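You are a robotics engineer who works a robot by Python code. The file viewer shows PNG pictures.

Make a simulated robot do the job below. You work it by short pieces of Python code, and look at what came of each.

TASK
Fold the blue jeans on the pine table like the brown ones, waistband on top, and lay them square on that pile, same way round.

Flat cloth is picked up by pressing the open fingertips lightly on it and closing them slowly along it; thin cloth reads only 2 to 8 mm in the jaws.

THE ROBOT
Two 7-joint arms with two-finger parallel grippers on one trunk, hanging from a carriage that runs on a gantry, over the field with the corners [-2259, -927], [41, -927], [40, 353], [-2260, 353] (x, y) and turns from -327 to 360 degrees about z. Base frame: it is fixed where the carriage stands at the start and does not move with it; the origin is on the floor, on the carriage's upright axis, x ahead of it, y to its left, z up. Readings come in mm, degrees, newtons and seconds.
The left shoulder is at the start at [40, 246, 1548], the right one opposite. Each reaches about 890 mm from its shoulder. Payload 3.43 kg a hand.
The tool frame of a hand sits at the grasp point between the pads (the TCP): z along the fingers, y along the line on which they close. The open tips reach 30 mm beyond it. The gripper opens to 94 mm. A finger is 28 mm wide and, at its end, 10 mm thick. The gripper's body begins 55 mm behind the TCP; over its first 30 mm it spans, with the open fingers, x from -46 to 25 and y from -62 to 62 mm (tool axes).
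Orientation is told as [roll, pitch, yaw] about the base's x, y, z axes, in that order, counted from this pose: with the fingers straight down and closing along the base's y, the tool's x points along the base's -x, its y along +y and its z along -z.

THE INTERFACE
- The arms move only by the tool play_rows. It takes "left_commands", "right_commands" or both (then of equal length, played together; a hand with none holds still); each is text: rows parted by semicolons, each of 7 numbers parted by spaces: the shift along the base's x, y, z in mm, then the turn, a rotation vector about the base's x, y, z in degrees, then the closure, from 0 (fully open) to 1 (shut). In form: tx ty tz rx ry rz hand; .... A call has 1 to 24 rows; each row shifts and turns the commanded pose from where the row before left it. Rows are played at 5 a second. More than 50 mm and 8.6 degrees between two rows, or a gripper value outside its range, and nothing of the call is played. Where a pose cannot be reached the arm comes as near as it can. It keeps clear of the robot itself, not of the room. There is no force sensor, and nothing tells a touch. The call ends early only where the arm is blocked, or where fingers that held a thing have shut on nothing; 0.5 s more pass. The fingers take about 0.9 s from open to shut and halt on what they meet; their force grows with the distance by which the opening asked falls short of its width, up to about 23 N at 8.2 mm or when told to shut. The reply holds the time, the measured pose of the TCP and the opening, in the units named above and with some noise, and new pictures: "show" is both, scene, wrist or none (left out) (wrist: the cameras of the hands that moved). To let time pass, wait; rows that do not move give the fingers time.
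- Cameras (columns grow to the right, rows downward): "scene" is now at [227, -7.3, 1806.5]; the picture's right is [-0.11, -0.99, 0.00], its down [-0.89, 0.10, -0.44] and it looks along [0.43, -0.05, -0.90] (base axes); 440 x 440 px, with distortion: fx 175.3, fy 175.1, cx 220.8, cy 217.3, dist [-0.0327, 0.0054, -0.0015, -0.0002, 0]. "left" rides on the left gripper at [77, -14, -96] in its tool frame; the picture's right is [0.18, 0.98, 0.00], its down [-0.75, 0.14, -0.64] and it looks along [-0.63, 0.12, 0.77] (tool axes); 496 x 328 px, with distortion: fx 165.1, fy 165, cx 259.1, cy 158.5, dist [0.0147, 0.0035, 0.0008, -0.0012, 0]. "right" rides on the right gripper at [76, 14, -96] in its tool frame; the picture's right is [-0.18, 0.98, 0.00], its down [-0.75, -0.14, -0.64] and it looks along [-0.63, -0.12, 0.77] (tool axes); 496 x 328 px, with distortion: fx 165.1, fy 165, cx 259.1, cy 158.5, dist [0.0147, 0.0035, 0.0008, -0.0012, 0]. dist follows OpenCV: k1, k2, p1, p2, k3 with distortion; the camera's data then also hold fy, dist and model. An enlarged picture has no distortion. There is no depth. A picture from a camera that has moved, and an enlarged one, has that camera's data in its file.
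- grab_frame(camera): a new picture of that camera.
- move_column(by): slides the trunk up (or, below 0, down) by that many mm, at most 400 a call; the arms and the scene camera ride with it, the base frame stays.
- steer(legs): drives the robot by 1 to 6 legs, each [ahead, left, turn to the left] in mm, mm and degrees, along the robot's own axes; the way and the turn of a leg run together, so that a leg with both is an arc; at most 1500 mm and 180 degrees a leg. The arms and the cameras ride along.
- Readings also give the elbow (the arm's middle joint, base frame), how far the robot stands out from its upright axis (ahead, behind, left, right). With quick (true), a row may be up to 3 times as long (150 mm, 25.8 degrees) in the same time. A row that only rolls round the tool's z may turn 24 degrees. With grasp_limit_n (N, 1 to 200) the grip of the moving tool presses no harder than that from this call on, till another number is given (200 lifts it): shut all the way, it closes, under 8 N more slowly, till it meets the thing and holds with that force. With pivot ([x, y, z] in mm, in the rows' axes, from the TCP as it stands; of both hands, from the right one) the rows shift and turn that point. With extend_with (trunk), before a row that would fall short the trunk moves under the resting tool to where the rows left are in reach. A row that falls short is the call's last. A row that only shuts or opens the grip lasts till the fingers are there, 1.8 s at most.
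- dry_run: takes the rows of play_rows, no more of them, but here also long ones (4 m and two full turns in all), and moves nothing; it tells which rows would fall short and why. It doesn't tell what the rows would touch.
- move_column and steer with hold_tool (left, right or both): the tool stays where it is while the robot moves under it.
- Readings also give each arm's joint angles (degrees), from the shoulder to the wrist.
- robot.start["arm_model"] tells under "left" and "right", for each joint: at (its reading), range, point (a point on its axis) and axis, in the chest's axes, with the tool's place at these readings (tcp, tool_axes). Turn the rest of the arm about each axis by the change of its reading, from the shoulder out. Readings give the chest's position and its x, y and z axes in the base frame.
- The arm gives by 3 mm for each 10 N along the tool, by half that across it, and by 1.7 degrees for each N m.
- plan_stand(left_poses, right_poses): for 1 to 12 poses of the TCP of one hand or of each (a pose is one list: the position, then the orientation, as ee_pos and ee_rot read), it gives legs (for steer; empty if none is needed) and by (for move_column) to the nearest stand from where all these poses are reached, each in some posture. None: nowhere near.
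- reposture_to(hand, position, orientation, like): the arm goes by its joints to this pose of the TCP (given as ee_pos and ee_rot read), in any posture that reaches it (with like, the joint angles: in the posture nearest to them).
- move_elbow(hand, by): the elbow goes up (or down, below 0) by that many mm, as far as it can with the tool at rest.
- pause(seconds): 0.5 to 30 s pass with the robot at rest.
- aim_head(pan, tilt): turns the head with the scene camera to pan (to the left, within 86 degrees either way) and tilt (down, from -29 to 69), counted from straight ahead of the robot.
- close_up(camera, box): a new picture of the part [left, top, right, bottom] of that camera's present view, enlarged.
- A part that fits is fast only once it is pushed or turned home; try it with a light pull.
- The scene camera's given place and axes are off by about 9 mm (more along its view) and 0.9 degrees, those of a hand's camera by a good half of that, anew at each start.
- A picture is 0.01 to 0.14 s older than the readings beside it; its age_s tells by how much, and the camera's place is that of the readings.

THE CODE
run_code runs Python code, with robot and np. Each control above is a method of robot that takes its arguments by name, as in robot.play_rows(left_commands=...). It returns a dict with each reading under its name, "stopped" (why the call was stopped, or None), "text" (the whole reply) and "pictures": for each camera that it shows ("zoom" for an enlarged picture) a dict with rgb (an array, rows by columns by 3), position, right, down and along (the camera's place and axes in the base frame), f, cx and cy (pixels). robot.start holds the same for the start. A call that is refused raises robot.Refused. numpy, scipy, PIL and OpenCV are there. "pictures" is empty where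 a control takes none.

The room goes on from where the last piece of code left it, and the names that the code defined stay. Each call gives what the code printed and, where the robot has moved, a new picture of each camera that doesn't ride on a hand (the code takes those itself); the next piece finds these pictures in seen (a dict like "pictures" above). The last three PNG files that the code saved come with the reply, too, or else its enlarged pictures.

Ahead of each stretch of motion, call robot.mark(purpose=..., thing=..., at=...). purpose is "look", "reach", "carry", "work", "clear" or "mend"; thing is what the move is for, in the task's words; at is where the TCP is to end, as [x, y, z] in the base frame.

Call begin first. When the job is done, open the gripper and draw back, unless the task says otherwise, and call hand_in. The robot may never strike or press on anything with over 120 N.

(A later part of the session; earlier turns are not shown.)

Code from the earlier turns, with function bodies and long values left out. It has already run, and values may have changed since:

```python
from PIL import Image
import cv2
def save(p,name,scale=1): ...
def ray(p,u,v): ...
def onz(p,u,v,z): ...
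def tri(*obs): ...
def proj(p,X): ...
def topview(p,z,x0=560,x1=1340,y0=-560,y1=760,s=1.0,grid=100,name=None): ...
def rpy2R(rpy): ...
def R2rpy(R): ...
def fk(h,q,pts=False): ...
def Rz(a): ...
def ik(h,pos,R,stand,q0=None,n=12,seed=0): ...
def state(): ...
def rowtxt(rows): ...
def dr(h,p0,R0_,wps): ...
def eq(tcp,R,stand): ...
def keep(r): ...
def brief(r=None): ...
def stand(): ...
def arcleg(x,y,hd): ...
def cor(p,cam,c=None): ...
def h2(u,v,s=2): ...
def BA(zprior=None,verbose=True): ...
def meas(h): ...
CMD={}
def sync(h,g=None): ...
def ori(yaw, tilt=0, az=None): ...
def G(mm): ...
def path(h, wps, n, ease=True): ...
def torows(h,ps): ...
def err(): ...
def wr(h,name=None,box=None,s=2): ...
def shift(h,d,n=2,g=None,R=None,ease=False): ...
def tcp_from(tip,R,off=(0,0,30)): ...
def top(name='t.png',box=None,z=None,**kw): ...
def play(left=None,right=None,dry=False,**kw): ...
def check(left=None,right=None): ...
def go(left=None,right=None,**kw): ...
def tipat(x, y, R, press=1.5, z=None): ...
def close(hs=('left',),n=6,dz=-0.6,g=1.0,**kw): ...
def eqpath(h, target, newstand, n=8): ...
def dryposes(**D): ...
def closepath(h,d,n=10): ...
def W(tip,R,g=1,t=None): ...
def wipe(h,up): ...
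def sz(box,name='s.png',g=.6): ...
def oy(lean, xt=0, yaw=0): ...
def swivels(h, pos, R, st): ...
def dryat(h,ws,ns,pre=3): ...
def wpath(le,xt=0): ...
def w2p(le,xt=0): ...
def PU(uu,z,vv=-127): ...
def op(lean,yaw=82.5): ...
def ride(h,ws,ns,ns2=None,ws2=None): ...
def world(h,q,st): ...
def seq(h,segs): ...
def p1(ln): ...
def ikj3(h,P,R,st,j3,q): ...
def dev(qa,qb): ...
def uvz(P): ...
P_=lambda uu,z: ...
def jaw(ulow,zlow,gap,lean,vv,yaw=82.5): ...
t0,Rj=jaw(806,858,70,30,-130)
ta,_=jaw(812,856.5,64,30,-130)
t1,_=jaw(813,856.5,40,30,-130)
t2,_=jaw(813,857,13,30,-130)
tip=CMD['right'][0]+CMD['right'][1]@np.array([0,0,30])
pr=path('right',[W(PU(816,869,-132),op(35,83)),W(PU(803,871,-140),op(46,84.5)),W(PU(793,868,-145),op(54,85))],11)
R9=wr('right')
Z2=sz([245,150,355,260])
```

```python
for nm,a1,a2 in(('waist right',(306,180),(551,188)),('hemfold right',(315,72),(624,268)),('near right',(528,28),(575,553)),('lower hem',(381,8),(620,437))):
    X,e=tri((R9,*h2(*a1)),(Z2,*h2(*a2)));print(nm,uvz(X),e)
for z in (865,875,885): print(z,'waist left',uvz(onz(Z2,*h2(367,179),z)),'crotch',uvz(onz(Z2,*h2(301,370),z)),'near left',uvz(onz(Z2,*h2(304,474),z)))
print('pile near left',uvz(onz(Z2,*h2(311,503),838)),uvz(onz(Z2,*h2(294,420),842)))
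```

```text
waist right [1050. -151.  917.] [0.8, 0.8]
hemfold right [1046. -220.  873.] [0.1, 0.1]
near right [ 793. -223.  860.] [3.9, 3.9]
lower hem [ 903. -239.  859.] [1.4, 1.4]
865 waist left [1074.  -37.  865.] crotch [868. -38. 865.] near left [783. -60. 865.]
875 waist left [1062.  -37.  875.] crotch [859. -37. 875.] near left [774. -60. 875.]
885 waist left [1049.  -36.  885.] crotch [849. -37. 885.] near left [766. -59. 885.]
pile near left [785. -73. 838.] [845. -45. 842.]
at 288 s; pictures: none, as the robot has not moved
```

```python
robot.mark(purpose='clear',thing='folded blue jeans',at=[715,-240,945])
Rj=op(54,85);tipE=PU(787,867,-146);yax=-Rj[:,1] if Rj[2,1]<0 else Rj[:,1]
pr=path('right',[W(tipE,Rj,1,.14),W(tipE+yax*4,Rj,G(16),.3),W(tipE+yax*10,Rj,G(28),.48),W(tipE+yax*12-Rj[:,2]*38,Rj,G(32),.78),W(PU(765,930,-140),op(50,84),G(36),1)],13,ease=False)
go(right=pr);err();brief()
R9=wr('right');Z2=sz([262,160,342,240])
```

```text
left meas-cmd [ 0.  -0.4 -0.3] [0. 0. 0.] gap 60.1
right meas-cmd [-0.7 -0.2 -0.5] [ 0.  -0.1  0.3] gap 34.7
stopped: None | t 290.9
left [-191.4, 369.7, 1047.7] [29.9, -19.2, 24.1] gap 60.1 q [10.6, -10.3, 37.5, 132.7, -9.1, -102.1, -69.4] elb [-96.0, 1.0, 975.0]
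right [716.7, -235.9, 948.8] [-50.1, 1.1, 83.8] gap 34.7 q [-11.8, -5.7, 44.5, 125.0, 41.4, -61.0, -106.4] elb [252.0, -298.0, 965.0]
chest [40.1, -196.7, 1301.4] hd 66.3 [38.9, -197.3, 66.3] head [-48.0, 56.0]
at 291 s; pictures: scene, r.png, s.png
```

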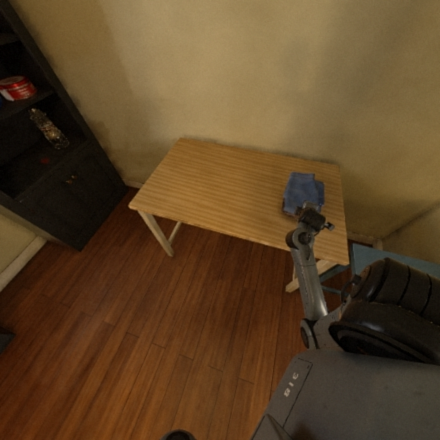

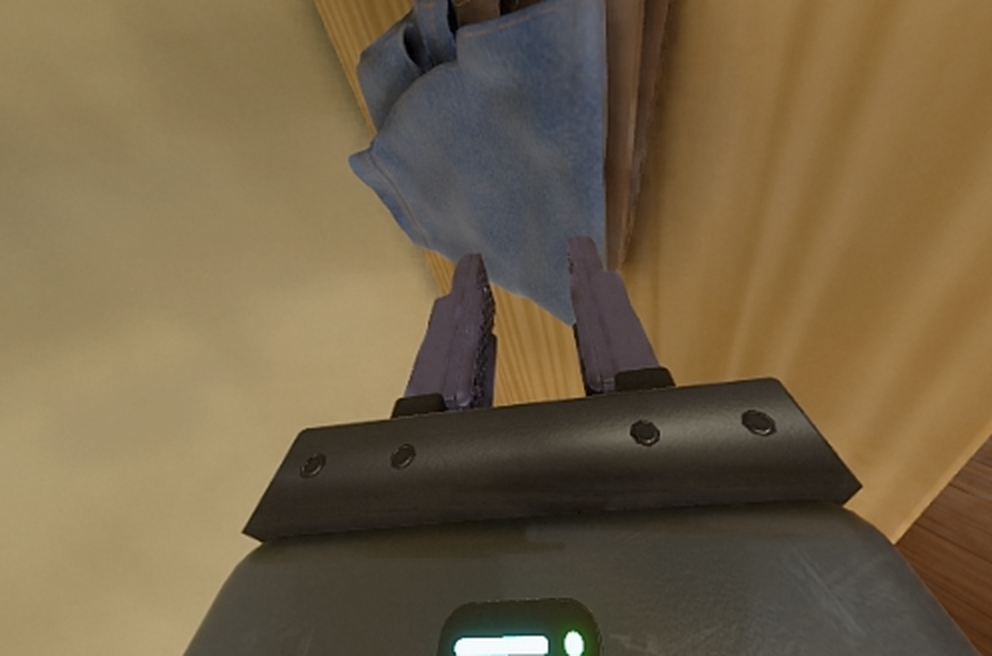

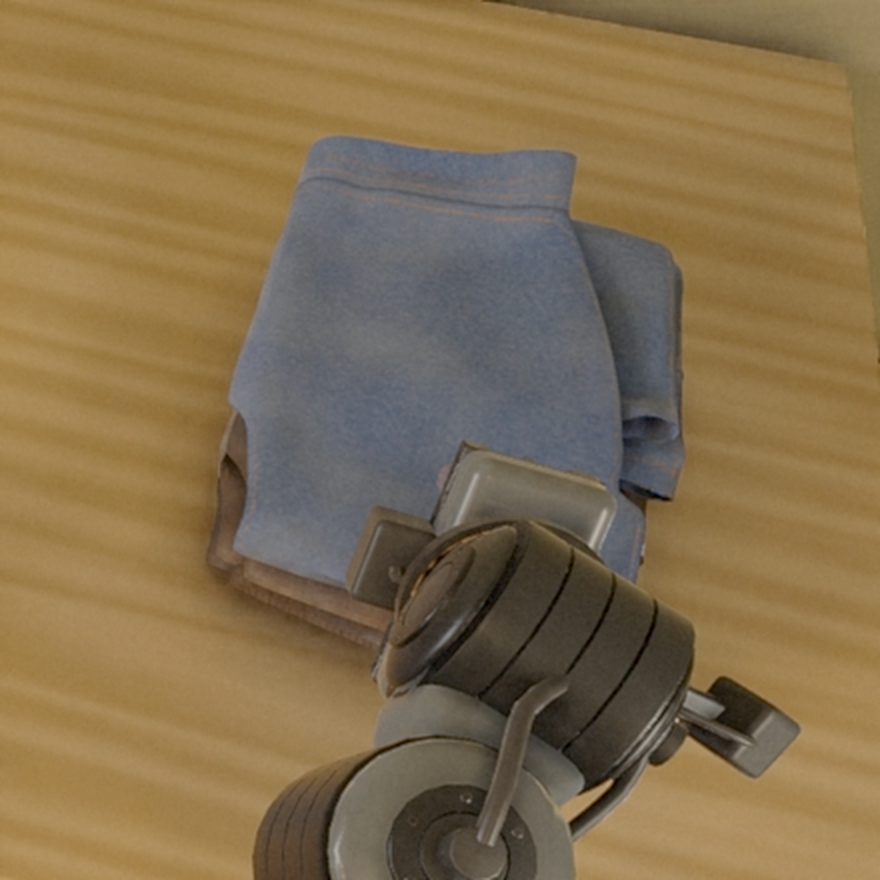

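```python
X,e=tri((R9,*h2(349,158)),(Z2,*h2(574,155)));print('waist right',uvz(X),e)
robot.mark(purpose='work',thing='waistband of the blue jeans',at=[995,-245,905])
Rp=ori(-7.5,23)
def ct(uu,z,vv=-112): return tcp_from(PU(uu,z,vv),Rp,(13,0,30))
pr=path('right',[W(PU(890,955,-128),ori(40,34,-7.5),G(46)),(ct(1015,945),Rp,G(54)),(ct(1024,905),Rp,G(54)),(ct(1025,878),Rp,G(54))],22)
go(right=pr);err();brief()
R9=wr('right')
```

```text
waist right [1045. -152.  915.] [1.1, 1.1]
left meas-cmd [ 0.8 -0.2 -0.4] [0. 0. 0.] gap 60.1
right meas-cmd [ 1.7 -0.6  1.6] [-0.2  0.   0.4] gap 52.6
stopped: None | t 295.8
left [-190.6, 369.9, 1047.6] [29.9, -19.2, 24.1] gap 60.1 q [10.7, -10.3, 37.5, 132.7, -9.1, -102.1, -69.4] elb [-96.0, 1.0, 975.0]
right [1003.6, -245.5, 912.3] [-0.2, -23.0, -7.0] gap 52.6 q [49.1, 47.1, 59.9, 22.0, 40.4, -50.0, -38.3] elb [594.0, -211.0, 1175.0]
chest [40.7, -196.6, 1301.4] hd 66.3 [38.9, -197.3, 66.3] head [-48.0, 56.0]
at 296 s; pictures: scene, r.png
```

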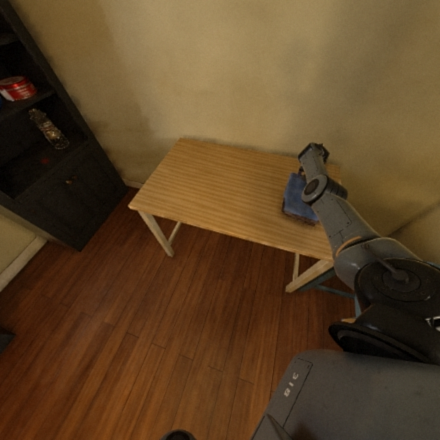

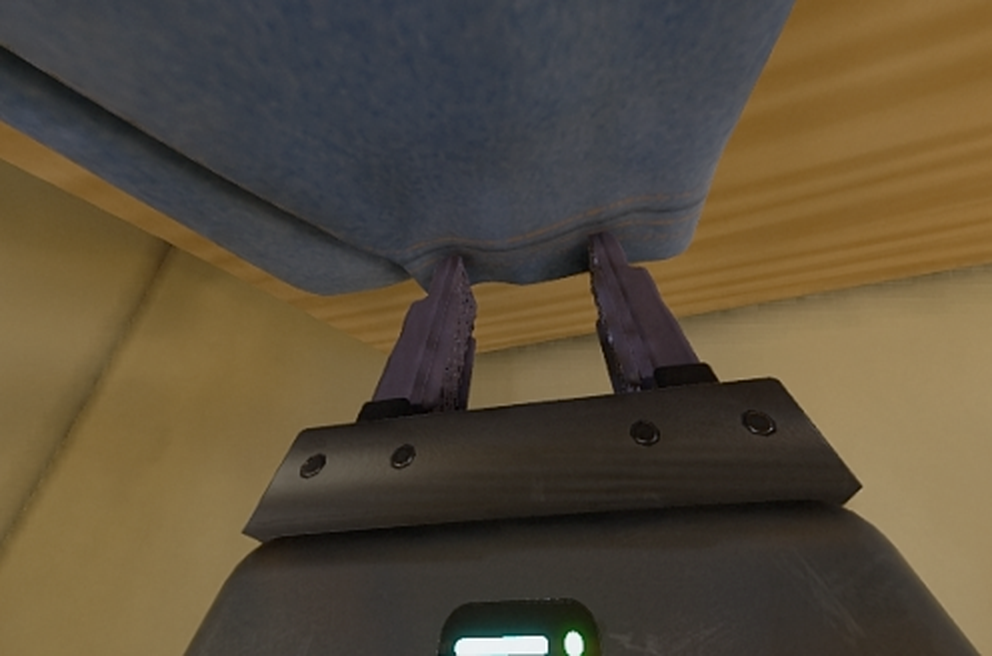

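```python
robot.mark(purpose='clear',thing='folded blue jeans',at=[660,-300,1020])
Re=ori(-7.5,30)
pr=path('right',[(ct(1023,915),Rp,G(58)),(ct(990,965),Rp,G(70)),W([830,-270,990],ori(-7.5,27),G(90)),W([675,-330,990],Re,0)],18)
go(right=pr);err();brief()
R9=wr('right');Z2=sz([262,160,342,240])
```

```text
right hand would fall short: row 15, 16, 17, 18 (row 15: the arm would meet the robot's body; short by 21.0 mm and 0.0 degrees; another posture of the arm reaches the last pose; with extend_with the robot looks for a place from which the rows are in reach)
Traceback (most recent call last):
  File "code114", line 4, in <module>
    go(right=pr);err();brief()
    ~~^^^^^^^^^^
  File "code24", line 12, in go
    if not check(left,right): raise RuntimeError('not played')
                              ^^^^^^^^^^^^^^^^^^^^^^^^^^^^^^^^
RuntimeError: not played
at 296 s; pictures: scene
```

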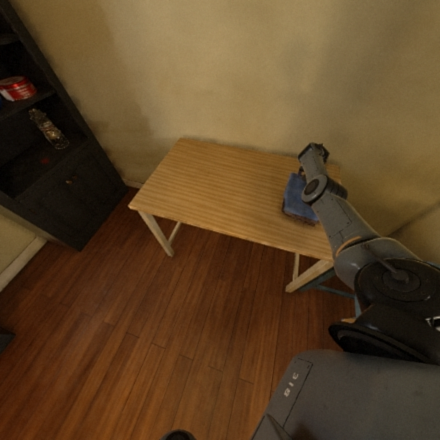

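```python
for tipE,Re in(([720,-450,985],ori(-22,45)),([740,-470,985],ori(-25,50)),([770,-480,990],ori(-25,50))):
    pr=path('right',[(ct(1023,915),Rp,G(58)),(ct(990,965),Rp,G(70)),W([860,-340,985],ori(-14,35),G(90)),W(tipE,Re,0)],18)
    if check(right=pr): break
robot.mark(purpose='clear',thing='folded blue jeans',at=pr[-1][0].round().tolist())
go(right=pr);err();brief()
R9=wr('right');Z2=sz([262,160,342,240])
```

```text
left meas-cmd [ 0.3  0.2 -0.1] [0. 0. 0.] gap 60.1
right meas-cmd [ 0.8 -0.  -0.4] [ 0.  -0.1  0.5] gap 91.7
stopped: None | t 299.9
left [-191.1, 370.3, 1047.9] [29.9, -19.2, 24.1] gap 60.1 q [10.7, -10.3, 37.5, 132.7, -9.1, -102.1, -69.4] elb [-96.0, 1.0, 975.0]
right [701.1, -442.1, 1005.8] [0.1, -45.1, -21.6] gap 91.7 q [9.4, 2.2, 83.7, 126.4, 57.3, -78.9, -60.3] elb [345.0, -223.0, 969.0]
chest [40.3, -196.3, 1301.3] hd 66.3 [38.9, -197.2, 66.3] head [-48.0, 56.0]
at 300 s; pictures: scene, r.png, s.png
```

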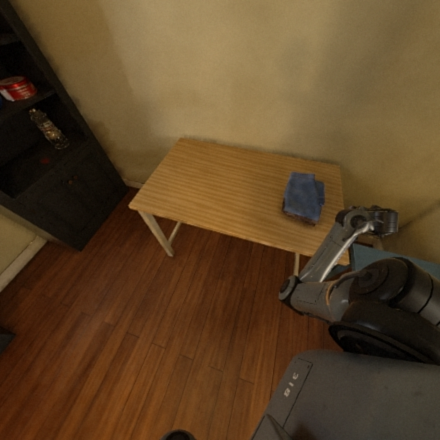

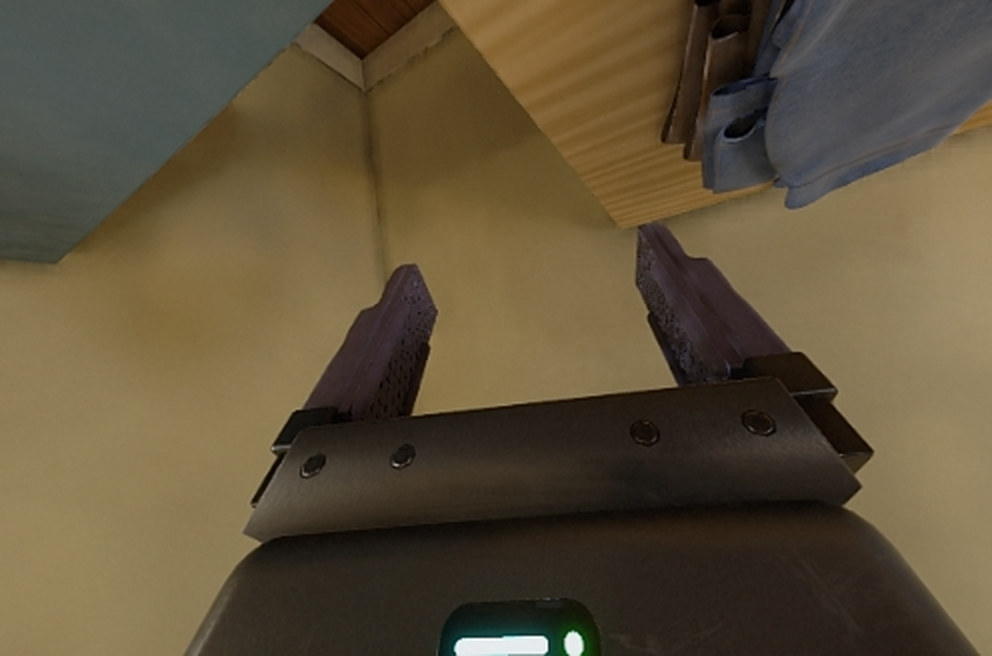

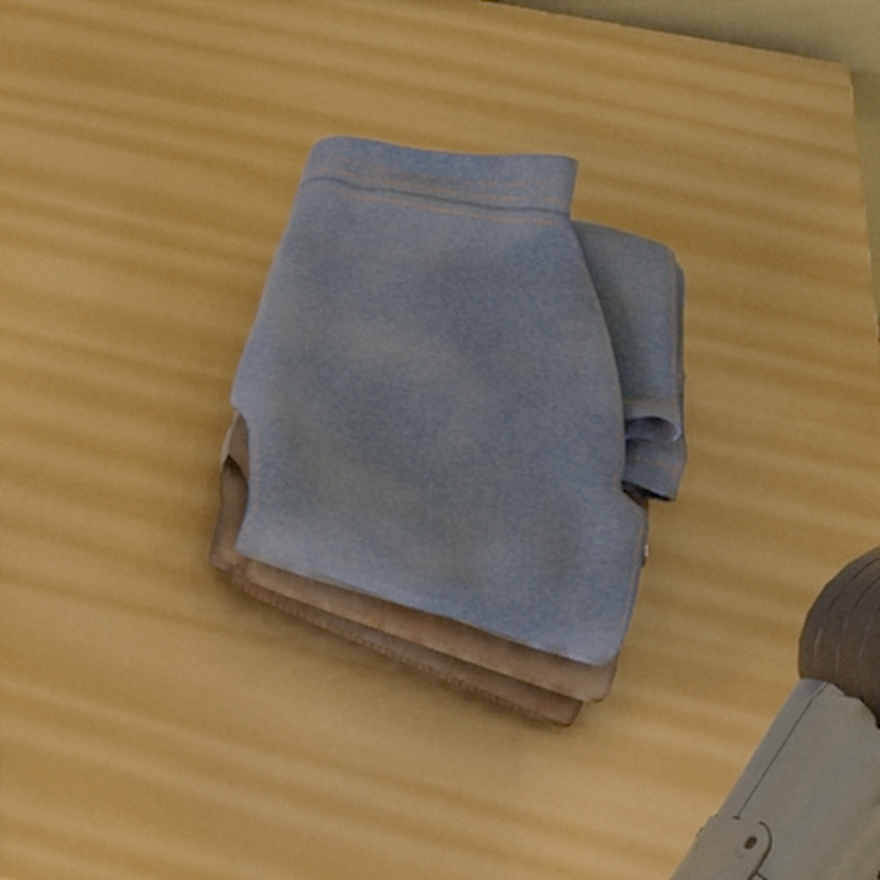

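```python
for nm,a1,a2 in(('waist right',(790,207),(575,158)),('hemfold right',(715,192),(672,250)),('lower hem',(711,93),(677,497))):
    X,e=tri((R9,*h2(*a1)),(Z2,*h2(*a2)));print(nm,uvz(X),e)
for z in (862,875): print(z,'near left',uvz(onz(Z2,*h2(235,550),z)),'near right',uvz(onz(Z2,*h2(608,662),z)),'crotch',uvz(onz(Z2,*h2(230,403),z)),'waist left',uvz(onz(Z2,*h2(318,138),z+15)))
print('brown top near right',uvz(onz(Z2,*h2(605,700),838)),'near left',uvz(onz(Z2,*h2(245,583),838)))
R11=wr('right',box=[320,0,496,118])
im=topview(Z2,875,x0=720,x1=1120,y0=-440,y1=-100,s=2.1,grid=50)
def px(P): return (int((-100-P[1])*2.1),int((1120-P[0])*2.1))
ol=[(1029,-185),(1016,-320),(1008,-322),(997,-367),(835,-352),(830,-338),(745,-338),(768,-172),(777,-158),(835,-152)]
cv2.polylines(im,[np.array([px(p) for p in ol],np.int32)],True,(255,60,60),1);Image.fromarray(im).save('tp.png')
```

```text
waist right [1050. -155.  913.] [1.6, 1.6]
hemfold right [1044. -217.  880.] [1.5, 1.5]
lower hem [ 894. -242.  865.] [0.3, 0.3]
862 near left [780. -62. 862.] near right [ 787. -227.  862.] crotch [867. -38. 862.] waist left [1055.  -35.  877.]
875 near left [769. -61. 875.] near right [ 776. -222.  875.] crotch [855. -38. 875.] waist left [1039.  -35.  890.]
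brown top near right [ 786. -236.  838.] near left [783. -73. 838.]
at 300 s; pictures: r.png, tp.png
```

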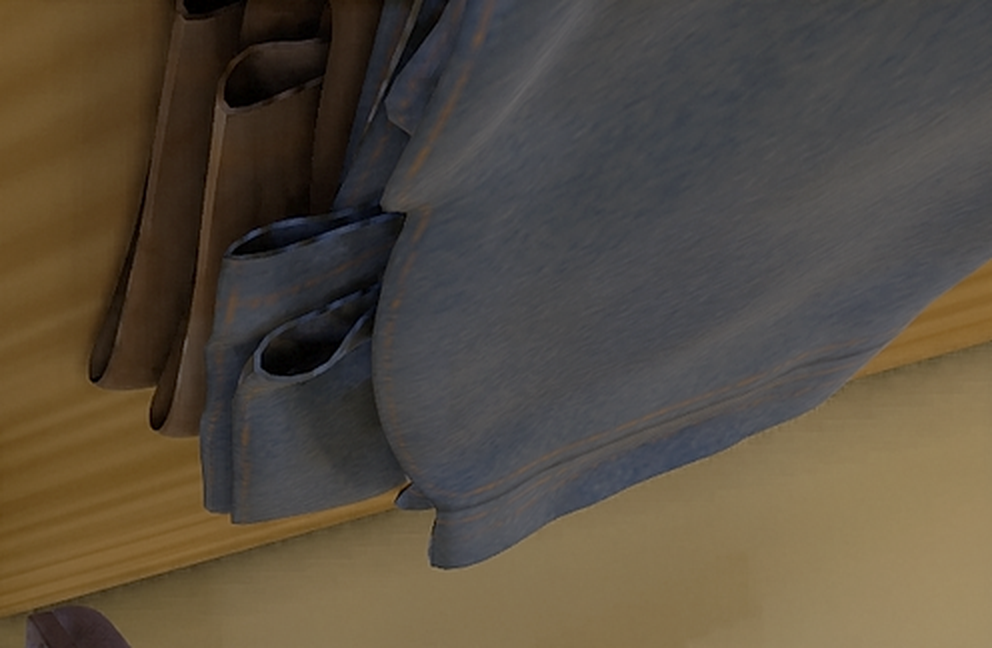

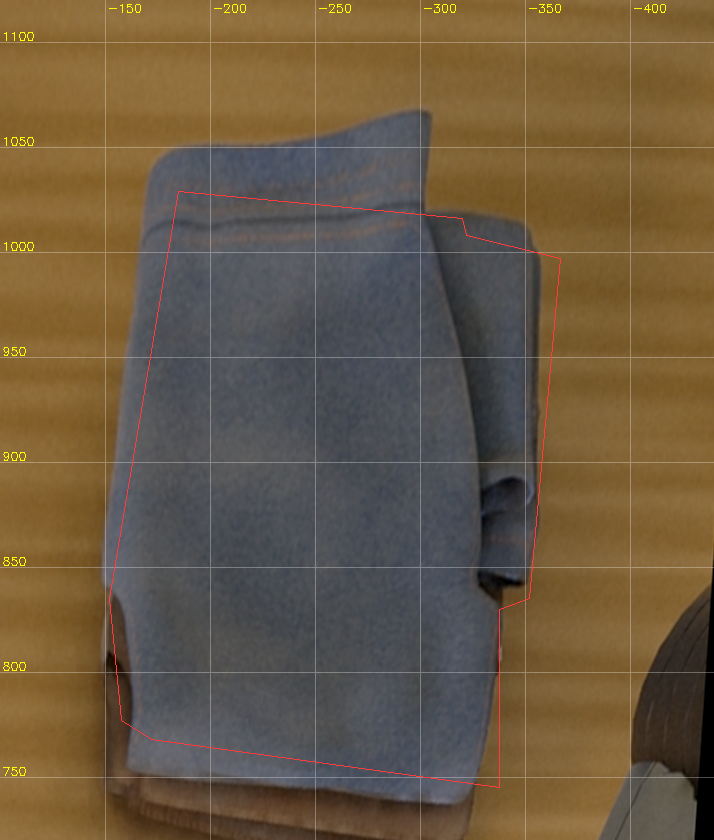

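```python
from PIL import Image
r = robot.grab_frame(camera="scene")
p = r["pictures"]["scene"]
Image.fromarray(p["rgb"]).resize((880,880), Image.LANCZOS).save("final_scene.png")
print(r["text"][:1500])
r2 = robot.grab_frame(camera="right")
Image.fromarray(r2["pictures"]["right"]["rgb"]).resize((992,656), Image.LANCZOS).save("final_right.png")
```

```text
taken
at 300 s; pictures: final_scene.png, final_right.png
```

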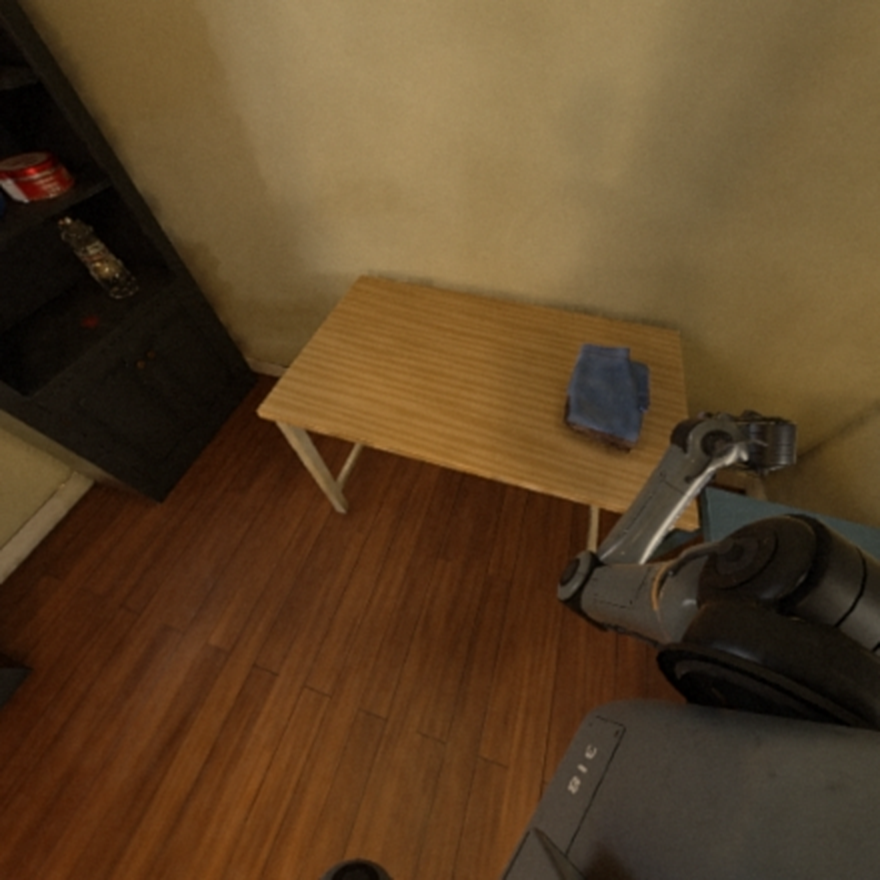

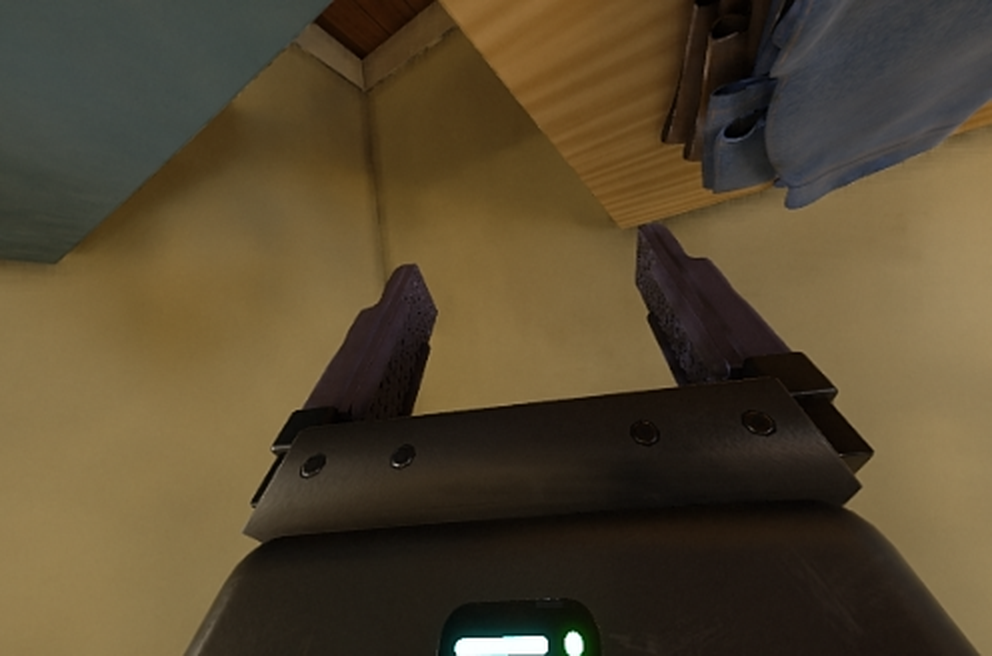

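Request:
hand_in()

```text
Handed in.
```

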